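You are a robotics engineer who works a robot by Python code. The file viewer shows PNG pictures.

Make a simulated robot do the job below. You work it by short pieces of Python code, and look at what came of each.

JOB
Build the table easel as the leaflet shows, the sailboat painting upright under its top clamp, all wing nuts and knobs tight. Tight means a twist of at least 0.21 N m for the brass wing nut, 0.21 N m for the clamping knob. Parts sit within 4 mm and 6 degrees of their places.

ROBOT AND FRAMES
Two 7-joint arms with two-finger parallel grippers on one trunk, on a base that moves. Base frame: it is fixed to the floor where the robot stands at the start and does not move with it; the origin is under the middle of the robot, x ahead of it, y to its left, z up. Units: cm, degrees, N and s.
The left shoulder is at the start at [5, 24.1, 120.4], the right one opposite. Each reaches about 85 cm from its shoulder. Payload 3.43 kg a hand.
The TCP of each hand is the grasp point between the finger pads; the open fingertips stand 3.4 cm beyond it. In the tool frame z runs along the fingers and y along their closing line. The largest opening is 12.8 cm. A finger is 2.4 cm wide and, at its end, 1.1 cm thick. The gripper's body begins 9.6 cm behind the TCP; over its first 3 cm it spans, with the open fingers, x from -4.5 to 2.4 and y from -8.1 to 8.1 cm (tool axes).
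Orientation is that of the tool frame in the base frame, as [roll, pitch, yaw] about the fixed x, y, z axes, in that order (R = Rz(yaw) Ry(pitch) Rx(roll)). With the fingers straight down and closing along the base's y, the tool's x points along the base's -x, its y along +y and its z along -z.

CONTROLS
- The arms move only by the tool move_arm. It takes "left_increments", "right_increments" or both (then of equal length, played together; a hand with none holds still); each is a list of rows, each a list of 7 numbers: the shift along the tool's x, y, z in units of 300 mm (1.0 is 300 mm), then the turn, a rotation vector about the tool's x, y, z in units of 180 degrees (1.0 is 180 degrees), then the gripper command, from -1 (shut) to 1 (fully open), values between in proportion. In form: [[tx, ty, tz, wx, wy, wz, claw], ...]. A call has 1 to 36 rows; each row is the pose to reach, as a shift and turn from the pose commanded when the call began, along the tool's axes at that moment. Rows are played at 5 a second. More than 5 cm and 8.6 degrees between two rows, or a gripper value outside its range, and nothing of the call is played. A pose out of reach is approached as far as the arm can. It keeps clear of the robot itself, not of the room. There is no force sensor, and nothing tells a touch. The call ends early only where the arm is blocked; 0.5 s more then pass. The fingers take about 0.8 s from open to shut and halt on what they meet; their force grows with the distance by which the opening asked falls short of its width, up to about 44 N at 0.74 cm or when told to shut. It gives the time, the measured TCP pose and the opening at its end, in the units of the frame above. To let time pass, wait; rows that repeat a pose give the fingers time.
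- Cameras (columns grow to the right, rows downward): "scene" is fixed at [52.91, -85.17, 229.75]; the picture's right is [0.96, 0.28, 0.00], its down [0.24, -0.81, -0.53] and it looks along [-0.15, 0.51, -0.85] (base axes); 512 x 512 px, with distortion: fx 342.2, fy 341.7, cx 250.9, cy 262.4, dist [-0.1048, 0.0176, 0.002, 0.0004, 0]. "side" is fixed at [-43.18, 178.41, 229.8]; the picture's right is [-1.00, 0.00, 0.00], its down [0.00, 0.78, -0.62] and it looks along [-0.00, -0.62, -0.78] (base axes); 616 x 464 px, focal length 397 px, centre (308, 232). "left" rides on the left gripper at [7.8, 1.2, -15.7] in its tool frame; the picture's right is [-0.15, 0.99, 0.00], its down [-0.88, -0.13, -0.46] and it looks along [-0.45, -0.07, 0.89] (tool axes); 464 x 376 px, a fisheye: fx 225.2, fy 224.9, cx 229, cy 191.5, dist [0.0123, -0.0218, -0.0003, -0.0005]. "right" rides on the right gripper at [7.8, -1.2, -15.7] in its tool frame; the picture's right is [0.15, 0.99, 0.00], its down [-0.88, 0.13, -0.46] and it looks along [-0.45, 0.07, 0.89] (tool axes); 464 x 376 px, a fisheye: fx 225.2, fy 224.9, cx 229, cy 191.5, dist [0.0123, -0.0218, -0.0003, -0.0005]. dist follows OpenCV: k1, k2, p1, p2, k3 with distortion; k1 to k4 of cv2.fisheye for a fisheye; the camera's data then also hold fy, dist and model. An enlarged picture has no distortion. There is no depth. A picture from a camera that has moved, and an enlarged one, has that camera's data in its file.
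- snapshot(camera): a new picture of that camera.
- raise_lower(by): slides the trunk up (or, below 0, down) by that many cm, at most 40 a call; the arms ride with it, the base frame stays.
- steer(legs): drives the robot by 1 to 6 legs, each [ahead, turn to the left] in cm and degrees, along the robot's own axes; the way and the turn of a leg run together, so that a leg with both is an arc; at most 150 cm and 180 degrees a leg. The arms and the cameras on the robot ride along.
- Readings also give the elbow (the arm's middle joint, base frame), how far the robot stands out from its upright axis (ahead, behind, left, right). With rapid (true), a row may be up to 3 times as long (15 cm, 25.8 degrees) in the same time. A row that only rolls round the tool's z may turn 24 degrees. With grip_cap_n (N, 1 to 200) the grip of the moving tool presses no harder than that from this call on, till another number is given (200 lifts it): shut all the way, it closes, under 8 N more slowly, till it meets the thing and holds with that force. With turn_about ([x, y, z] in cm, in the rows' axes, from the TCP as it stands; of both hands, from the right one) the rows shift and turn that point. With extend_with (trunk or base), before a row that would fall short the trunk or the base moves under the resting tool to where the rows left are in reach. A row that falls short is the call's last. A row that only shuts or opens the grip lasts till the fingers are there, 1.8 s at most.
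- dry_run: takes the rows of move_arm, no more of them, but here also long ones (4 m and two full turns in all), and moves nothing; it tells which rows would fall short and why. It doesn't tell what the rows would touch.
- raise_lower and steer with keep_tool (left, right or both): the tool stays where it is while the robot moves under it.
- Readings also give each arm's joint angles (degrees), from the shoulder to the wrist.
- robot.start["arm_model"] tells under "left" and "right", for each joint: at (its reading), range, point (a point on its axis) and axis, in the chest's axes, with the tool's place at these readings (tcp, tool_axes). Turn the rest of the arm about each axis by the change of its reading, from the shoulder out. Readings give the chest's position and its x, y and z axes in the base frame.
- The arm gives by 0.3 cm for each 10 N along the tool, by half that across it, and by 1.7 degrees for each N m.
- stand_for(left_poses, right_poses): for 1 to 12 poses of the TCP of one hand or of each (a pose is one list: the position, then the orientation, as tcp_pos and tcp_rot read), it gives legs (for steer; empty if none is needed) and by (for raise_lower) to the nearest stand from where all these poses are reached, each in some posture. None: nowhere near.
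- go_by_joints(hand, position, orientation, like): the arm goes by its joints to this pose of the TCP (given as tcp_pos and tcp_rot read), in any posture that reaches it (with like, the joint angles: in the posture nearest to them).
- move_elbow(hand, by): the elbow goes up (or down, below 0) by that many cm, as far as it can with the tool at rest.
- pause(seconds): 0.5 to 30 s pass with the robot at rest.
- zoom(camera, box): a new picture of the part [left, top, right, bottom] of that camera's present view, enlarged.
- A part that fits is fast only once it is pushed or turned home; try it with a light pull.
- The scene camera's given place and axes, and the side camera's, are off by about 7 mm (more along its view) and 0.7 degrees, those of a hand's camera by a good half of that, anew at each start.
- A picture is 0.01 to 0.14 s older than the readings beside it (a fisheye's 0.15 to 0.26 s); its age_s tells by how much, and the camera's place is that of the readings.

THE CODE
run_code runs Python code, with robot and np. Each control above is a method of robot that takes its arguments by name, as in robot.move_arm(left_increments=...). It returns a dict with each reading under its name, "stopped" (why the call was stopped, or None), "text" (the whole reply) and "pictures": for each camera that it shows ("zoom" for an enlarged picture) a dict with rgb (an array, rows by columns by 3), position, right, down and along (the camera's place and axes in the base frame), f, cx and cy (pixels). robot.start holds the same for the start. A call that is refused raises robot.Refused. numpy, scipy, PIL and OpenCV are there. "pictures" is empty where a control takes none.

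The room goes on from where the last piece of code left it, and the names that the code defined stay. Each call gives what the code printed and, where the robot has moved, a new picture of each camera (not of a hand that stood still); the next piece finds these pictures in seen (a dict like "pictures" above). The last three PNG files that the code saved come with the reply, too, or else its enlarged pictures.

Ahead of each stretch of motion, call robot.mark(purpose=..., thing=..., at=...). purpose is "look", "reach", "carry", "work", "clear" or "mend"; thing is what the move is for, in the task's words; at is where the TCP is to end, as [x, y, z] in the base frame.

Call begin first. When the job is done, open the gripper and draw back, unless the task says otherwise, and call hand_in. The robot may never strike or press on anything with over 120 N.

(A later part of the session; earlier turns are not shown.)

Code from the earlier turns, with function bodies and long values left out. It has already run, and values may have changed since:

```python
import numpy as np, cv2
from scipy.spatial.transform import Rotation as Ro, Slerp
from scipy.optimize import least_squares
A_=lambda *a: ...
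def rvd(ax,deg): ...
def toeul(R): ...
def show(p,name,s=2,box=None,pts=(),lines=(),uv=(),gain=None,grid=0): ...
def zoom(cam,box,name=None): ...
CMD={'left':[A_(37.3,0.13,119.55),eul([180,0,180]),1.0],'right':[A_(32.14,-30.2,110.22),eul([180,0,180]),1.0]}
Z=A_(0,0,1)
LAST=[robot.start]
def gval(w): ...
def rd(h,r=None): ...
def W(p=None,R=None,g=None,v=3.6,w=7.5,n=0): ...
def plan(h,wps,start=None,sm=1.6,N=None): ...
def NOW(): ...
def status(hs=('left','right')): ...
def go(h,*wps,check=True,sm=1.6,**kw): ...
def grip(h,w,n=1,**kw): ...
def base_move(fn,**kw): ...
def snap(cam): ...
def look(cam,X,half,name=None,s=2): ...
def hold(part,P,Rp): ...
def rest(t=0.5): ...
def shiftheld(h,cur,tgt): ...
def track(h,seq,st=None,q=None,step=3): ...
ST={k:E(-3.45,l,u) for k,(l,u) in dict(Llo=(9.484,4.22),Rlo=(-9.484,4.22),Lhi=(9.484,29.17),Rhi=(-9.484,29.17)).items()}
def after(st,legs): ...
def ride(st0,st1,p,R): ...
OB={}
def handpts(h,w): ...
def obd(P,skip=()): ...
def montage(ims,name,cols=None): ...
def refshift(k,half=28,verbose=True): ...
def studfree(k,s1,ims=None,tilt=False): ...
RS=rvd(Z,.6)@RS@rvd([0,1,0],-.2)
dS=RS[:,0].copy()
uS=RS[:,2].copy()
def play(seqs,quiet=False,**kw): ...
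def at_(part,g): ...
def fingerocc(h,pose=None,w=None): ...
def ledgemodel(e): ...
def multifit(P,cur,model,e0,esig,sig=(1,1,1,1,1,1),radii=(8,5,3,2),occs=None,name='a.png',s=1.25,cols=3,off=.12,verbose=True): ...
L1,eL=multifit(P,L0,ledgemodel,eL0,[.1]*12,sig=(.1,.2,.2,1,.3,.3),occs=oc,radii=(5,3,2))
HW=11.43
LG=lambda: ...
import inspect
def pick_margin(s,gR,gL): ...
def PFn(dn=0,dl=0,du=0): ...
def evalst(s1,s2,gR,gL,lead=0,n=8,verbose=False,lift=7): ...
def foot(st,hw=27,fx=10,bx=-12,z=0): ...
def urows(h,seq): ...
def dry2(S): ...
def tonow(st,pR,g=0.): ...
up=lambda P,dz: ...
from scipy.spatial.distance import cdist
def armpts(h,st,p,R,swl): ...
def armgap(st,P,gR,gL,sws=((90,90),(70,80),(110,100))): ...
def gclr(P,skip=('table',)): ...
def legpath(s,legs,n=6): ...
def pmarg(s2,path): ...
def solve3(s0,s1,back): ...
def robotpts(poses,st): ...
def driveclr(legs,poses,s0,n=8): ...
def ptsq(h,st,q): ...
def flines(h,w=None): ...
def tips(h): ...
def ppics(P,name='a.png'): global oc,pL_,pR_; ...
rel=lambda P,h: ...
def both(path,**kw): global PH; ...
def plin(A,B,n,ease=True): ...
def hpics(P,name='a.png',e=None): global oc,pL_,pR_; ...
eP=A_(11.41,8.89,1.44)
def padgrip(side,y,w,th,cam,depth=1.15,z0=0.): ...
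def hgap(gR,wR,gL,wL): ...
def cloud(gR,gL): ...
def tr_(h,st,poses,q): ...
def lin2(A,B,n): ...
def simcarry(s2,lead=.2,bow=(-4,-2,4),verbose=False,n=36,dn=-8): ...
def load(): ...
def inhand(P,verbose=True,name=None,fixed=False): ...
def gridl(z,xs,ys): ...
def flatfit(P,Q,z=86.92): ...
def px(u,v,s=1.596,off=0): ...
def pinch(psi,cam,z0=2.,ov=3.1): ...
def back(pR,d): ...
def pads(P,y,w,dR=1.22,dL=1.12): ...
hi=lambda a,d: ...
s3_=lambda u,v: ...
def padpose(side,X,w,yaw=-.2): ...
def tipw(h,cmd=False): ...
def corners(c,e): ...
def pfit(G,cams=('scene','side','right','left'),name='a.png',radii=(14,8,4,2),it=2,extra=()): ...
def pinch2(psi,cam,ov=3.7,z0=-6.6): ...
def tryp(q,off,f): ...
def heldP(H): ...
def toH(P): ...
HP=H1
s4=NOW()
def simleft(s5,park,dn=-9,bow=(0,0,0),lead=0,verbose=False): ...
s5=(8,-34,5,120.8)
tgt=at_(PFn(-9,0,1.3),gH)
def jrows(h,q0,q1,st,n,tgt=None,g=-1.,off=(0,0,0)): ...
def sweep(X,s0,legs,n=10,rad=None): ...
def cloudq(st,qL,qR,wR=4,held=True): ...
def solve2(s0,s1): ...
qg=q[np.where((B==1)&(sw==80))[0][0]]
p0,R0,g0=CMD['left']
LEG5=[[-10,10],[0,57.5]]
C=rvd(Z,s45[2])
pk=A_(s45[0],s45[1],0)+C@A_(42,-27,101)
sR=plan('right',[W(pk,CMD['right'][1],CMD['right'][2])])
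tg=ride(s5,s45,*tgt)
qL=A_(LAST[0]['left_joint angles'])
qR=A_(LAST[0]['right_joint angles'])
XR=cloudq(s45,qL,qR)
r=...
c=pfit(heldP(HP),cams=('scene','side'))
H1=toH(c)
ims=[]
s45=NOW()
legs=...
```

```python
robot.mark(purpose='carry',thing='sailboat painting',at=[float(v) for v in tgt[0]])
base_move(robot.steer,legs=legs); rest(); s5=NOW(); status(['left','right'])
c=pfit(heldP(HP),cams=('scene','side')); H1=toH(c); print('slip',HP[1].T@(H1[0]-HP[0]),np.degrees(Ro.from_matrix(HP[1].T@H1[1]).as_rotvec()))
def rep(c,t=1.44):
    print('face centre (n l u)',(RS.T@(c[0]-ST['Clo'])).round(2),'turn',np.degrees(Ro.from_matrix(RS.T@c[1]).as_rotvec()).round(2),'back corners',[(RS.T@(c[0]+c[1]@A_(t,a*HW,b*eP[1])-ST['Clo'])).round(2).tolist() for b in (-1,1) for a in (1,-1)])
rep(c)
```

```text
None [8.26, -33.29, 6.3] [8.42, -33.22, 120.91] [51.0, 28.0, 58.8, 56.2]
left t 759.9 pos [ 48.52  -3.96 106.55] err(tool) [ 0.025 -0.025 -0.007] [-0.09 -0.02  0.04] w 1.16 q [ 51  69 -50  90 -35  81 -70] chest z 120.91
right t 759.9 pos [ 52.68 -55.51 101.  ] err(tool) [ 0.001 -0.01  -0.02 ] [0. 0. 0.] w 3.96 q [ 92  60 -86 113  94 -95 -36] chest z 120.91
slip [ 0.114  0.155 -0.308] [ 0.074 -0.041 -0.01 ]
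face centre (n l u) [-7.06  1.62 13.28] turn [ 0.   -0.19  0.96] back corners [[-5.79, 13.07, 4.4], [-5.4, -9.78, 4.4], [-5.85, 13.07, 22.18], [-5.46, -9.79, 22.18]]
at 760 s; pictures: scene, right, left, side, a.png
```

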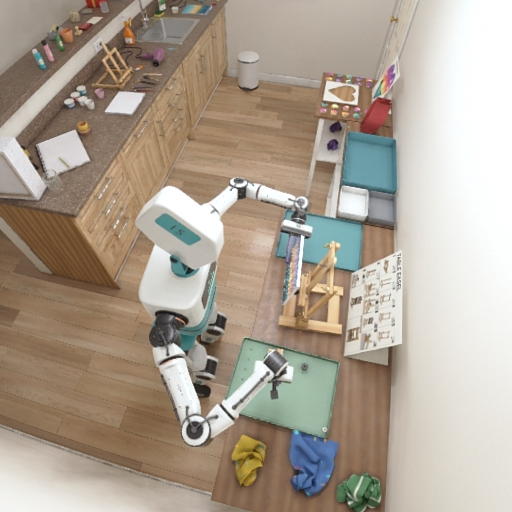

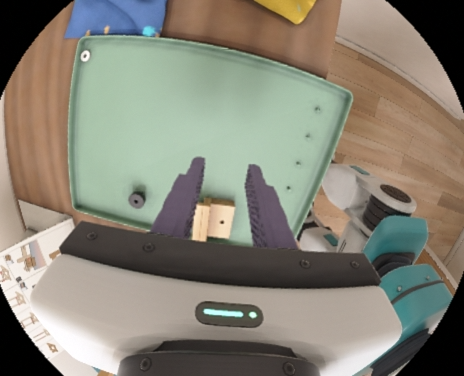

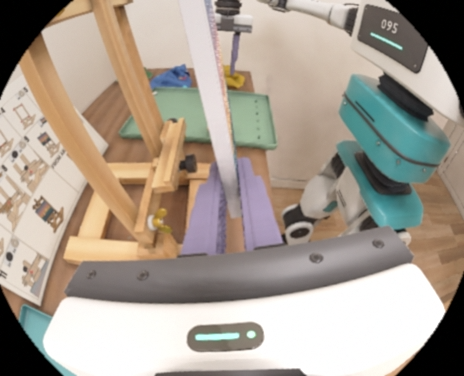

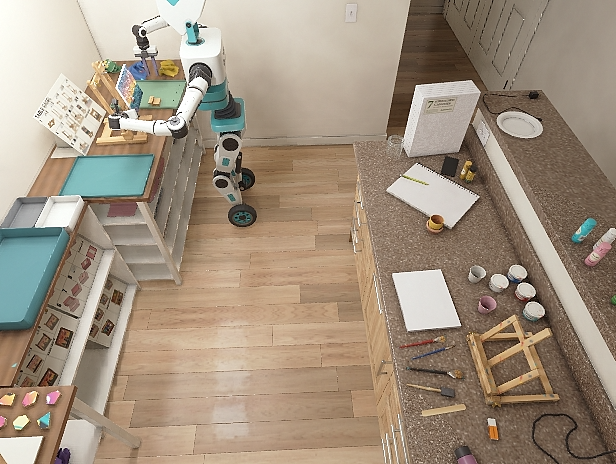

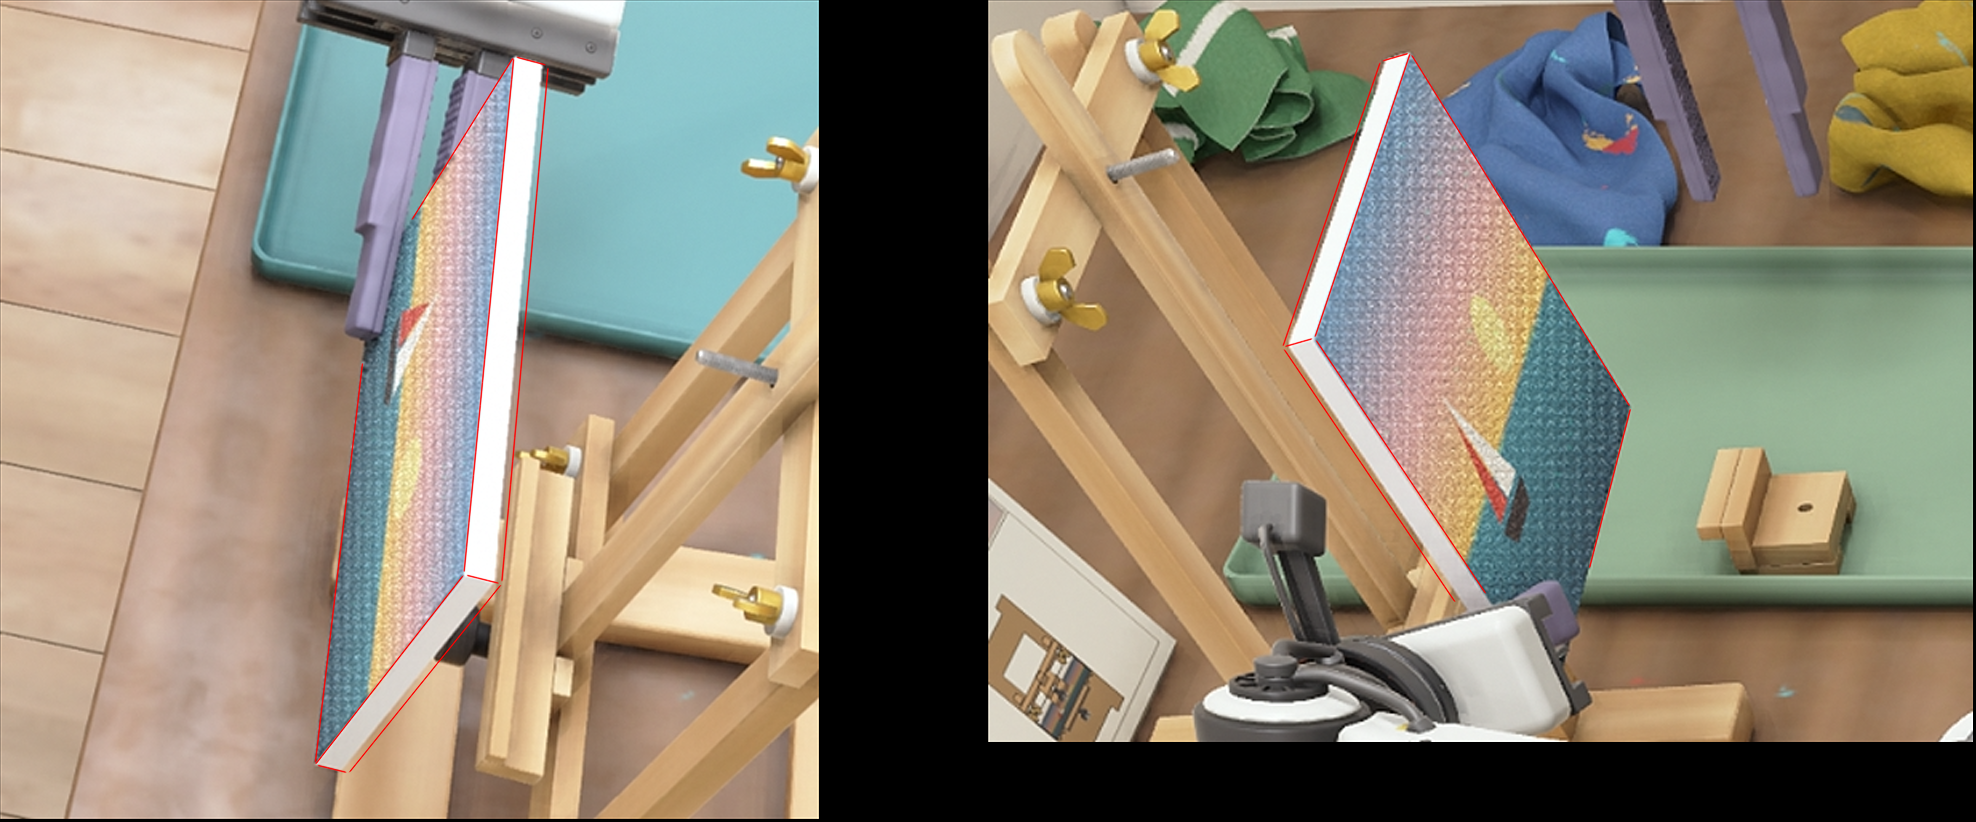

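```python
HP=H1; gH=(-HP[1].T@HP[0],HP[1].T); PH=c
Lg=(ST['Clo']+dS*1.8,RS.copy()); X=Lg[0]+uS*3
Q=[look('scene',X,22),look('left',X,60)]
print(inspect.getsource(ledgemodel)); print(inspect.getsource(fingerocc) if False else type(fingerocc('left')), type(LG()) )
Lf,_=multifit(Q,Lg,ledgemodel,eL,[.001]*len(eL),sig=(.1,.1,.1,1,.5,.5),occs=[[fingerocc('left')]]*2,radii=(6,3,2),name='a.png',off=.15,s=2,cols=2)
print(RS.T@(Lf[0]-ST['Clo']),np.degrees(Ro.from_matrix(RS.T@Lf[1]).as_rotvec()))
```

```text
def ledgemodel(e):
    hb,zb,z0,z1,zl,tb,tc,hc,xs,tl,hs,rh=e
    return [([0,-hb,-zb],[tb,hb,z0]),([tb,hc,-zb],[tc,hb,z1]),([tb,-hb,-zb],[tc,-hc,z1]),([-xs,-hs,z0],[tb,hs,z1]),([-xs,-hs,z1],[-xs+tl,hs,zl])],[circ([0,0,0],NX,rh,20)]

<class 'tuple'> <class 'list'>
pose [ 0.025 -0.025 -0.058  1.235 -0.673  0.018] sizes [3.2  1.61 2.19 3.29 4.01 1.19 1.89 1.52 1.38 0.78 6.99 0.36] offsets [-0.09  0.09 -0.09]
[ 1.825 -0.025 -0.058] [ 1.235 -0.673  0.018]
at 760 s; pictures: a.png
```

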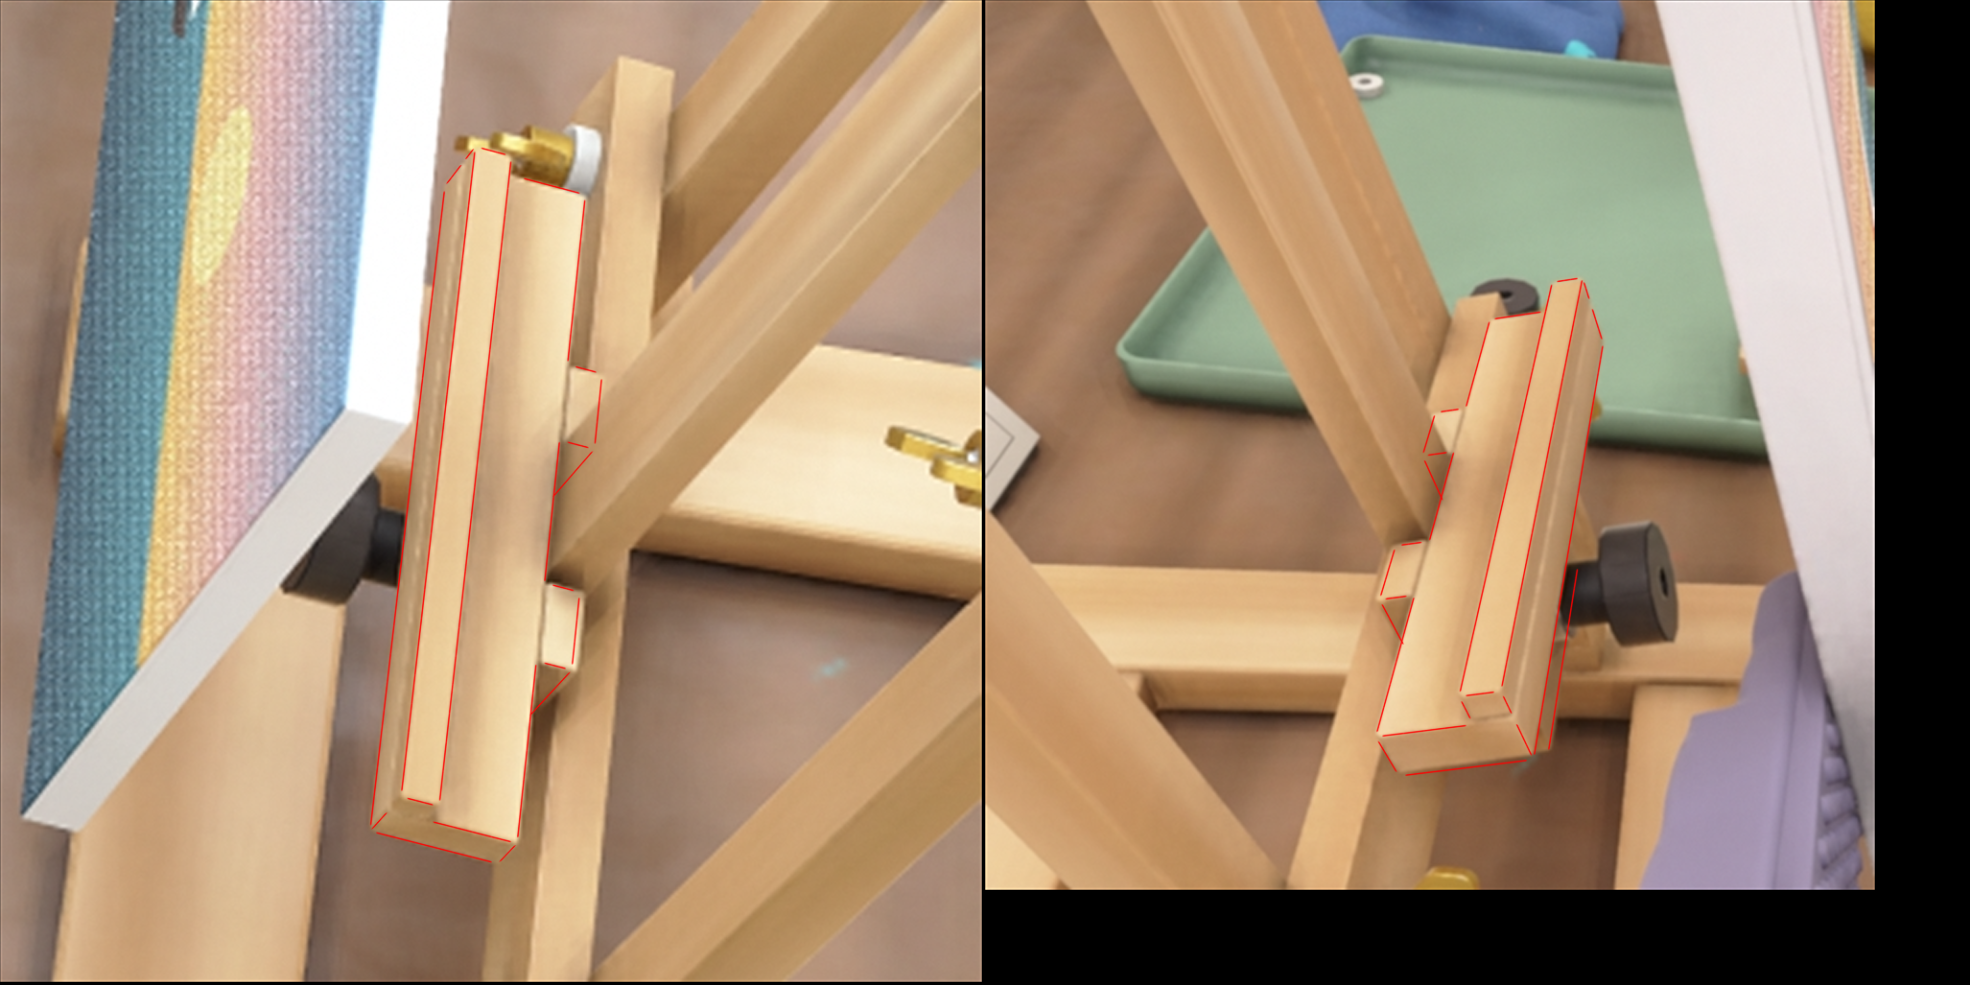

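```python
import inspect
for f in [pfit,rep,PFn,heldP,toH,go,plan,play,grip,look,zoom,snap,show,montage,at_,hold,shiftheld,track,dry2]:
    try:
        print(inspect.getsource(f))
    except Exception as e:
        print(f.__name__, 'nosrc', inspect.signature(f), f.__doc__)
print(status())
```

```text
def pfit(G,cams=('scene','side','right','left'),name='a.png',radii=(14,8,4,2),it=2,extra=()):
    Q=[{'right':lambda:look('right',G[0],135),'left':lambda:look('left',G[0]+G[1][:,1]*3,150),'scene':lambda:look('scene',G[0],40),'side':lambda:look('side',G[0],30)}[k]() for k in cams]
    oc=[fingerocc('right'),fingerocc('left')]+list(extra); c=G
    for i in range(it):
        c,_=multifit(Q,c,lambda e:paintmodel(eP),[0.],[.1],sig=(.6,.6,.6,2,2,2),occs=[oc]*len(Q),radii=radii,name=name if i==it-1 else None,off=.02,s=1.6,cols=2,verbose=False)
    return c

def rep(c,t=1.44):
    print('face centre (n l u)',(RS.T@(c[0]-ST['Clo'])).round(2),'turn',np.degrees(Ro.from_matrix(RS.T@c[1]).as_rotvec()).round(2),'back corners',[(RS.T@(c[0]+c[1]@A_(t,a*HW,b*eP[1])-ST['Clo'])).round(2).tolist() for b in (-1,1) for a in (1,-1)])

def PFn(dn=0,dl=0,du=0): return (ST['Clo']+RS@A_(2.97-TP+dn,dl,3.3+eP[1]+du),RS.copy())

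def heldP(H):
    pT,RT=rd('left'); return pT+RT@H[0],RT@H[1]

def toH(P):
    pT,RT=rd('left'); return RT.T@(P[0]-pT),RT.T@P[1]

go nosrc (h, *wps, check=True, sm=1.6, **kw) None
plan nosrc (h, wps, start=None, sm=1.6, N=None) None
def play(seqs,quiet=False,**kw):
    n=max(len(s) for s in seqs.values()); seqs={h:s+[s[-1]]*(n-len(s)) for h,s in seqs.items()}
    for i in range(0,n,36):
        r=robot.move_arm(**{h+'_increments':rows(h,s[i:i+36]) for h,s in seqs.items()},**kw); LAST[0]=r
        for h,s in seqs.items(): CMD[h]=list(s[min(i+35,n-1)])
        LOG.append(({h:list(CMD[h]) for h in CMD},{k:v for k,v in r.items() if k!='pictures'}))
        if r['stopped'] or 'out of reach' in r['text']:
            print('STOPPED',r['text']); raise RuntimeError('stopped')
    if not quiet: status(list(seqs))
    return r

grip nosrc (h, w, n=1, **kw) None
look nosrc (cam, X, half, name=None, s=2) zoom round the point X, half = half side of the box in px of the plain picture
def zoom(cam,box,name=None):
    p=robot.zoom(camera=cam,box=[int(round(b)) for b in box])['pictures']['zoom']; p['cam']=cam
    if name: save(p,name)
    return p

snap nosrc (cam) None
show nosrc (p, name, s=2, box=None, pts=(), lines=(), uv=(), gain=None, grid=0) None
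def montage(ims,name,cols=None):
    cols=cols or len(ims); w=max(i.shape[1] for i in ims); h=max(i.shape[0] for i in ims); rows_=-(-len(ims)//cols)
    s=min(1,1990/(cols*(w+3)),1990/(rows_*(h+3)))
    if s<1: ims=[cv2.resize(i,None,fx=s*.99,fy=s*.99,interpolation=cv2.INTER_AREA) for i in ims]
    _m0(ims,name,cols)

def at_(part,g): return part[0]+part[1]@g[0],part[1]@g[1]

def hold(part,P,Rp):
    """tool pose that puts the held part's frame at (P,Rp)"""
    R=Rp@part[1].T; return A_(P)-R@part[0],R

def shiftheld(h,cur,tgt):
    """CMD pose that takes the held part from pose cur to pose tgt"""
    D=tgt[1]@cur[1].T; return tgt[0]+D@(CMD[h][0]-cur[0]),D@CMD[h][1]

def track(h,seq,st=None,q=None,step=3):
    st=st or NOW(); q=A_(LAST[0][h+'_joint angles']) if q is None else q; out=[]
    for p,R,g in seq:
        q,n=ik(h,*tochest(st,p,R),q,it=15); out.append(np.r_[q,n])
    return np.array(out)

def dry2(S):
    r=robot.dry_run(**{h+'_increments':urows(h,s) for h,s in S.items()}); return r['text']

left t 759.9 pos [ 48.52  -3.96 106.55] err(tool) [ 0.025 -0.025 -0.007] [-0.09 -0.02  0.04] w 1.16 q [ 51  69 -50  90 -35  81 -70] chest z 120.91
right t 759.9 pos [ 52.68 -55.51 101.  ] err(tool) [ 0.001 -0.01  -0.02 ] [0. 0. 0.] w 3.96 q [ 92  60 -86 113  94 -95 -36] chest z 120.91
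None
at 760 s; pictures: none, as the robot has not moved
```

```python
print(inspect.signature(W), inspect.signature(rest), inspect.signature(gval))
G=heldP(HP); rep(G,1.27)
c=pfit(G,cams=('scene','side','left'),name='a.png'); rep(c,1.27)
p=look('scene',ST['Clo']+uS*10,75); show(p,'b.png',2)
p=look('side',ST['Clo']+uS*10,60); show(p,'c.png',2)
print(RS, ST['Clo'], rd('left'))
print('HP',HP)
```

```text
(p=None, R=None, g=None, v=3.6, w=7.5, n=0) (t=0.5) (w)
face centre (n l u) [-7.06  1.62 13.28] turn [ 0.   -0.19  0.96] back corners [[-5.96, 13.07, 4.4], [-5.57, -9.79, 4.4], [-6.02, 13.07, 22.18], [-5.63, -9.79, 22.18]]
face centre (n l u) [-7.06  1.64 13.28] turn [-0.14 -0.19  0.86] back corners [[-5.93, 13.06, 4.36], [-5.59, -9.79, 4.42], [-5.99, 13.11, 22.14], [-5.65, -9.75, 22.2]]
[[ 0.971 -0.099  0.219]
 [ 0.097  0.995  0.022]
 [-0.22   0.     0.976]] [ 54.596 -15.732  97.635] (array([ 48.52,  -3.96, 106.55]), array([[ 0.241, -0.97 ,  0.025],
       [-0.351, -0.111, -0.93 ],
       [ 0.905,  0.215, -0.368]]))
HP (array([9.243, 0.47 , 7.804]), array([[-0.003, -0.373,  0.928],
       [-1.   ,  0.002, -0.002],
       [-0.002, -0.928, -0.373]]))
at 760 s; pictures: a.png, b.png, c.png
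```

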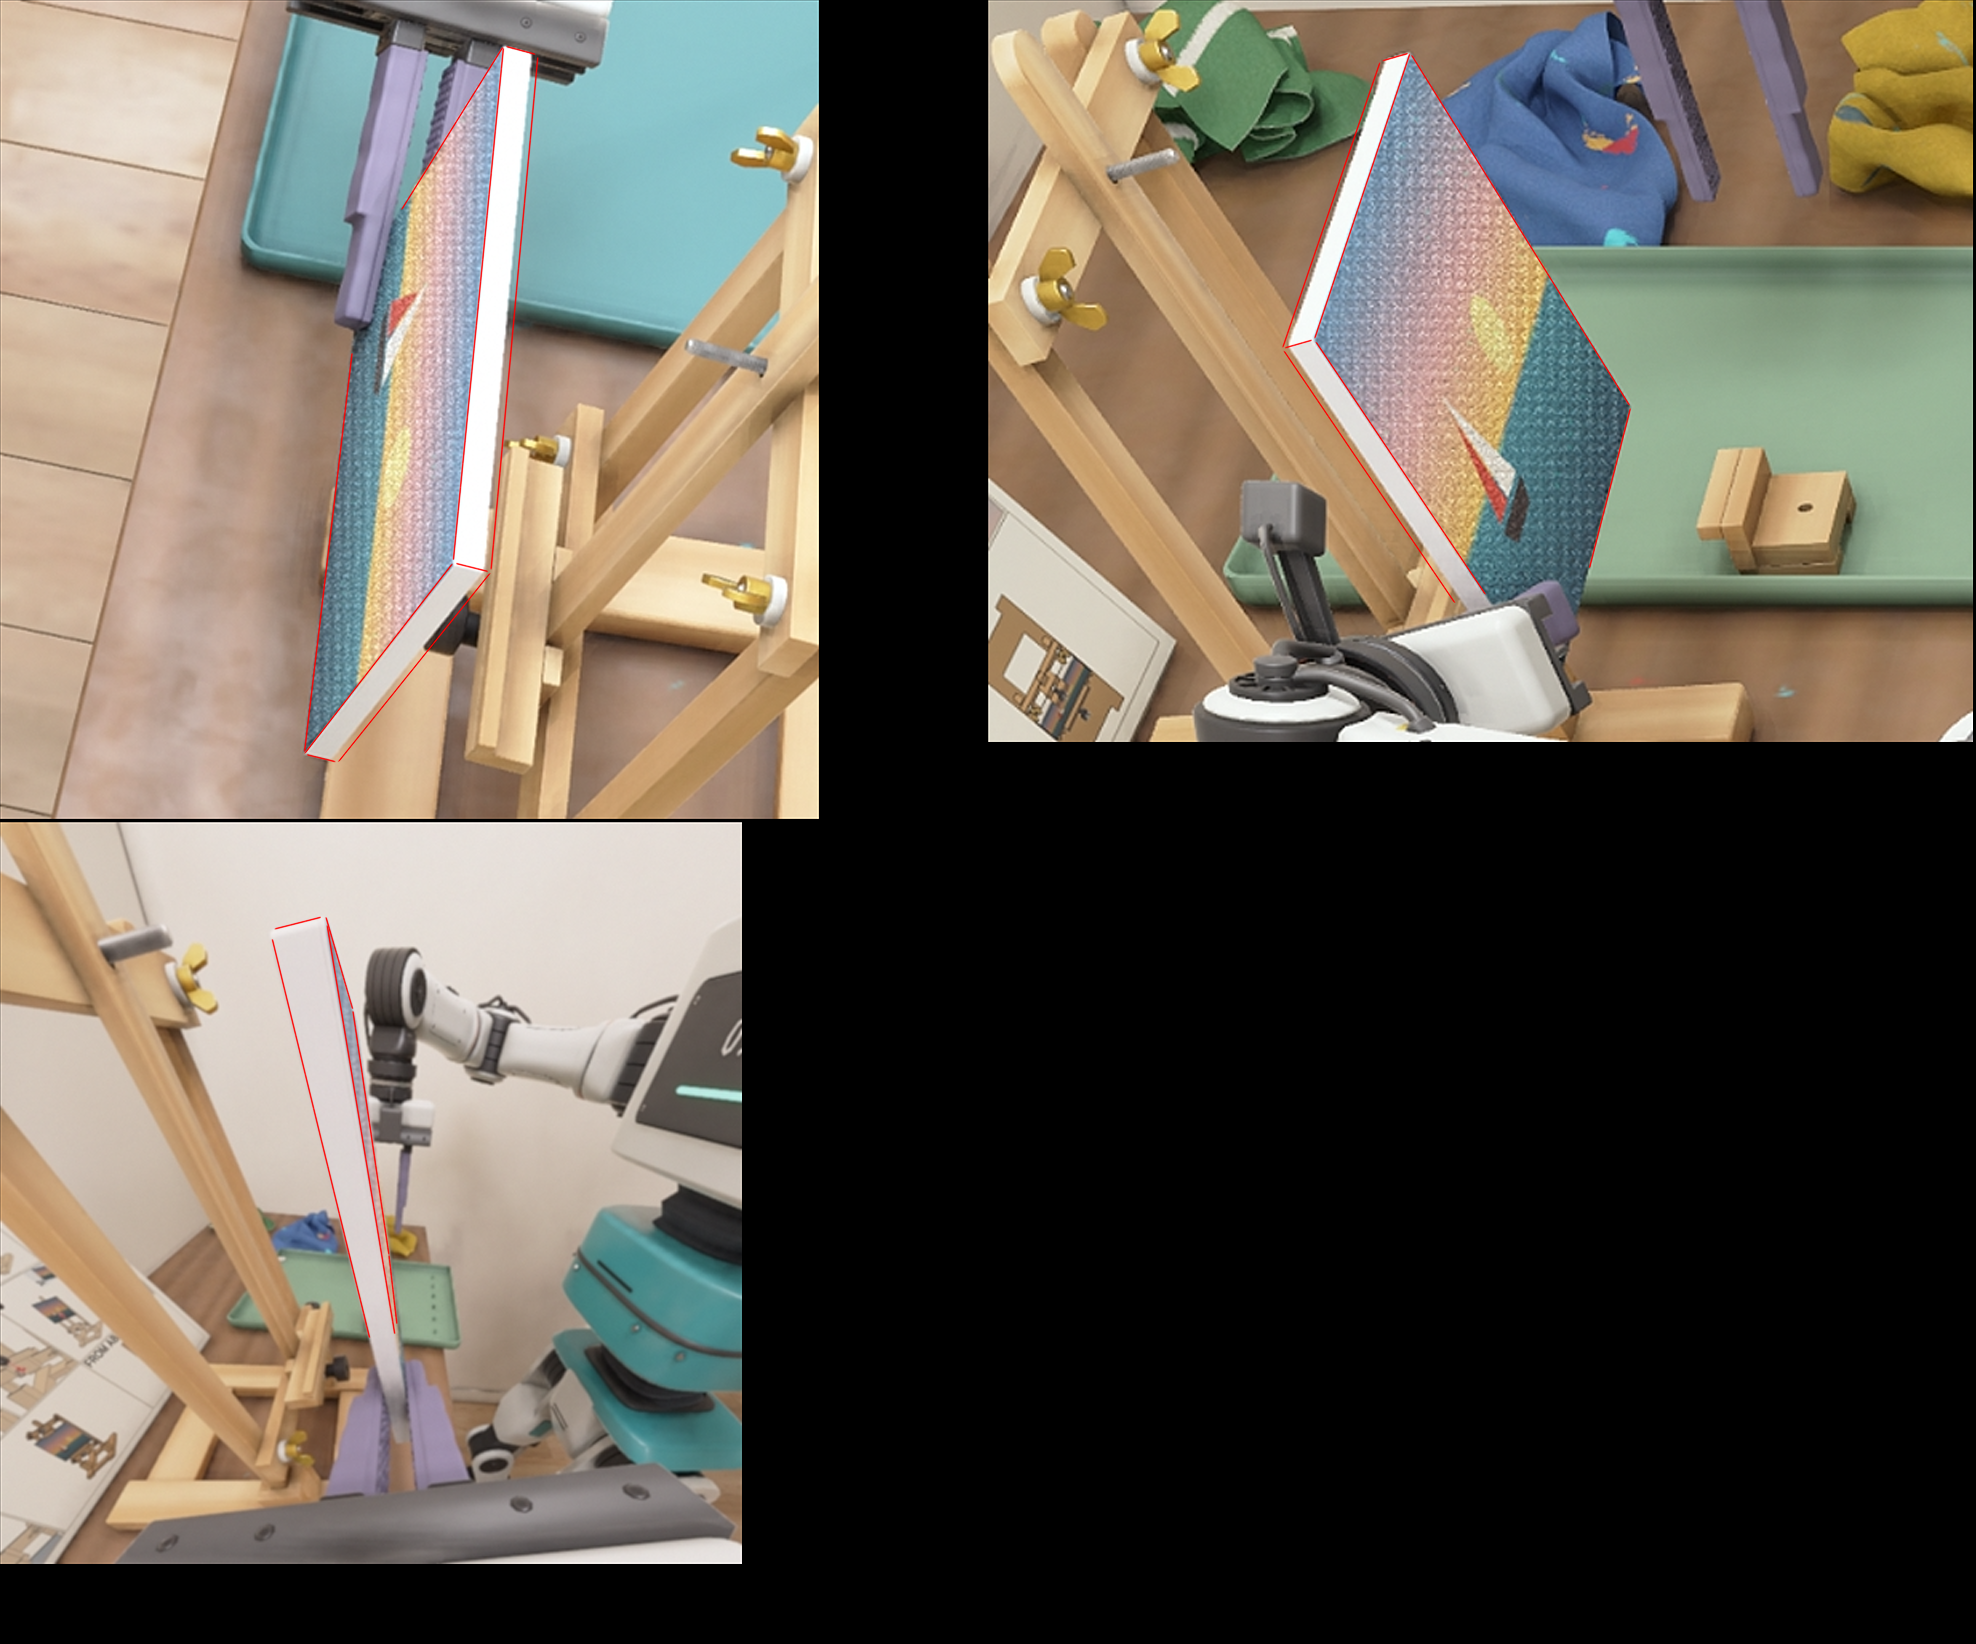

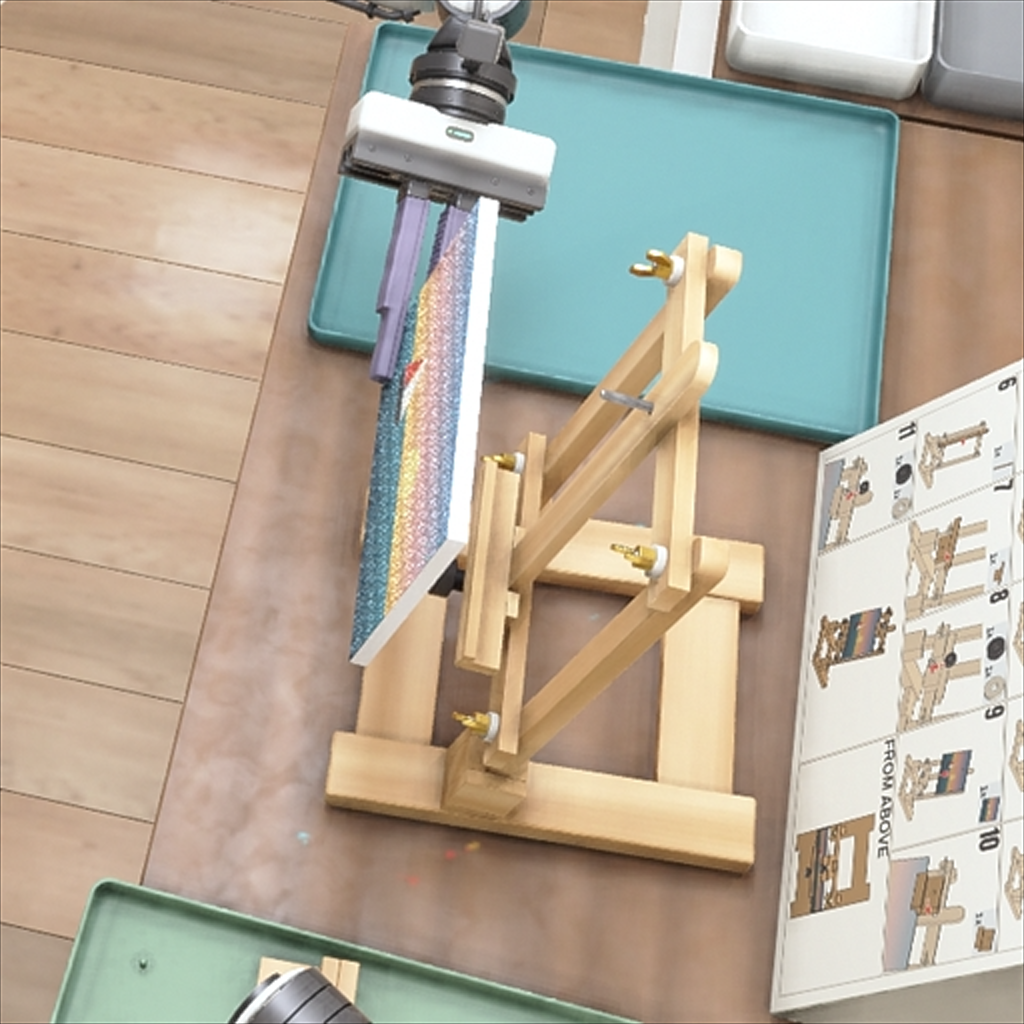

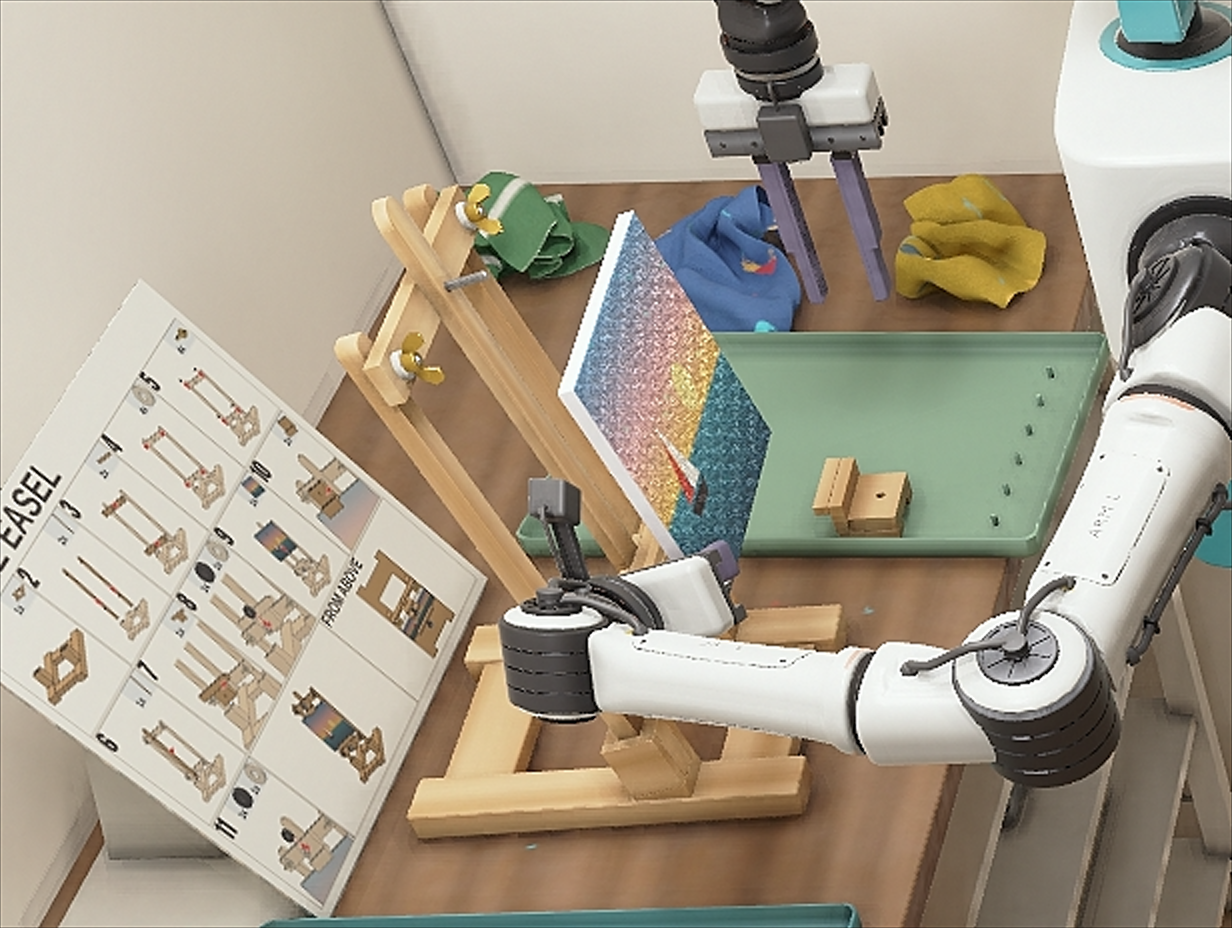

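```python
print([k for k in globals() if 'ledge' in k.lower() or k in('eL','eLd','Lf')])
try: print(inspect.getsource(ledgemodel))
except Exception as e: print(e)
print('eL',globals().get('eL'))
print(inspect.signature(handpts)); print(list(OB))
def Ptgt(n,l,ub,roll=1.24,pitch=-.2,yaw=0):
    R=RS@Ro.from_rotvec(np.radians([roll,pitch,yaw])).as_matrix()
    # ub: u of the bottom edge's middle; n: face at the bottom edge
    return ST['Clo']+RS@A_(n,l,ub)+R[:,2]*eP[1],R
for ub in (4.5,3.24):
    P=Ptgt(1.5,0,ub); pT,RT=at_(P,gH) if False else hold(HP,*P)
    for sy in (1,-1):
        for z,x in((3.4,-1.2),(3.4,1.2),(0,-1.2),(-4,-1.2),(-9.6,-1.2)):
            print(ub,sy,z,x,(RS.T@(pT+RT@A_(x,sy*(.6+1.1),z)-ST['Clo'])).round(2))
```

```text
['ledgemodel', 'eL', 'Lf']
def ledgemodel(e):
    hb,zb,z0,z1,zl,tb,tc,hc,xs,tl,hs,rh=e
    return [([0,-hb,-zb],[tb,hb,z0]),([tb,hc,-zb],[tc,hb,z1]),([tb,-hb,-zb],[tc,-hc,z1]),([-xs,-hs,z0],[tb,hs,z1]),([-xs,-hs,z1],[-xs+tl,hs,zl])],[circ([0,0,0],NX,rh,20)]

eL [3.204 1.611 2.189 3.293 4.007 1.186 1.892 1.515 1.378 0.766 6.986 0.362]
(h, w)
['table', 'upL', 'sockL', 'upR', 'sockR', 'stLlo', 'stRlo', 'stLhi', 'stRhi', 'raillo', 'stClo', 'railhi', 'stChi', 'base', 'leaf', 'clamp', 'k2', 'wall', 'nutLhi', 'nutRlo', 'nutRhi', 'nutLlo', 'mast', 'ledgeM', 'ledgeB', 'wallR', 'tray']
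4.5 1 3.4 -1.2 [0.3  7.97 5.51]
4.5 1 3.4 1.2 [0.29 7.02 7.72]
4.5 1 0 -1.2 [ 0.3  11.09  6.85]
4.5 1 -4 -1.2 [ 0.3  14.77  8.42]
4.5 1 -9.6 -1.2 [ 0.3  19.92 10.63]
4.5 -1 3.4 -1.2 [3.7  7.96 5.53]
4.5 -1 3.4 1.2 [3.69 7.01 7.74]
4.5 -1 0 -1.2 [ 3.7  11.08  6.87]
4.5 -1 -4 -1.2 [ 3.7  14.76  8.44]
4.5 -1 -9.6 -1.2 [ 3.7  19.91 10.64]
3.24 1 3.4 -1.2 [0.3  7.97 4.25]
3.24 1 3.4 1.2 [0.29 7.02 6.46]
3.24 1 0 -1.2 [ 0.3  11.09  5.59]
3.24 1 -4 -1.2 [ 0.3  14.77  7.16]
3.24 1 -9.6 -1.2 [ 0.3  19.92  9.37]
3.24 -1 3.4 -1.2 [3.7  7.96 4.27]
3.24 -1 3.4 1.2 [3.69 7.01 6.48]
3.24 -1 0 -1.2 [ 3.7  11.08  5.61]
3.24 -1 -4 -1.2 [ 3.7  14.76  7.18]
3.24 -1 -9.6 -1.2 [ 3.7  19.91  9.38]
at 760 s; pictures: none, as the robot has not moved
```

```python
HP=toH(c) if False else HP
P=Ptgt(1.2,0,4.55)
tg=shiftheld('left',heldP(HP),P)
S=plan('left',[W(tg[0],tg[1],v=2.2)]+[W(n=1)])
T=track('left',S); print(len(S),T[-1].round(0),T[:,7].max())
print(dry2({'left':S}))
robot.mark(purpose='carry',thing='sailboat painting',at=tg[0].round(1).tolist())
play({'left':S}); rest()
G=heldP(HP); rep(G,1.44)
c=pfit(G,cams=('scene','side','left'),name='a.png'); rep(c,1.44)
p=look('scene',ST['Clo']+uS*6,30); show(p,'b.png',2)
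```

```text
7 [ 61.  51. -53.  67. -44.  89. -71.   0.] 0.01324090135036877
every row is in reach
left t 762.3 pos [ 56.88  -4.98 104.91] err(tool) [-0.084  0.013  0.198] [ 0.06 -0.11 -0.25] w 1.16 q [ 61  51 -53  67 -44  89 -70] chest z 120.91
face centre (n l u) [ 1.2  -0.34 13.24] turn [1.33 0.01 0.25] back corners [[2.59, 11.3, 4.62], [2.69, -11.55, 4.09], [2.59, 10.89, 22.39], [2.69, -11.96, 21.87]]
face centre (n l u) [ 1.08 -0.28 13.45] turn [ 1.22 -0.06  0.05] back corners [[2.52, 11.34, 4.81], [2.54, -11.51, 4.32], [2.5, 10.96, 22.58], [2.52, -11.89, 22.1]]
at 763 s; pictures: scene, left, side, a.png, b.png
```

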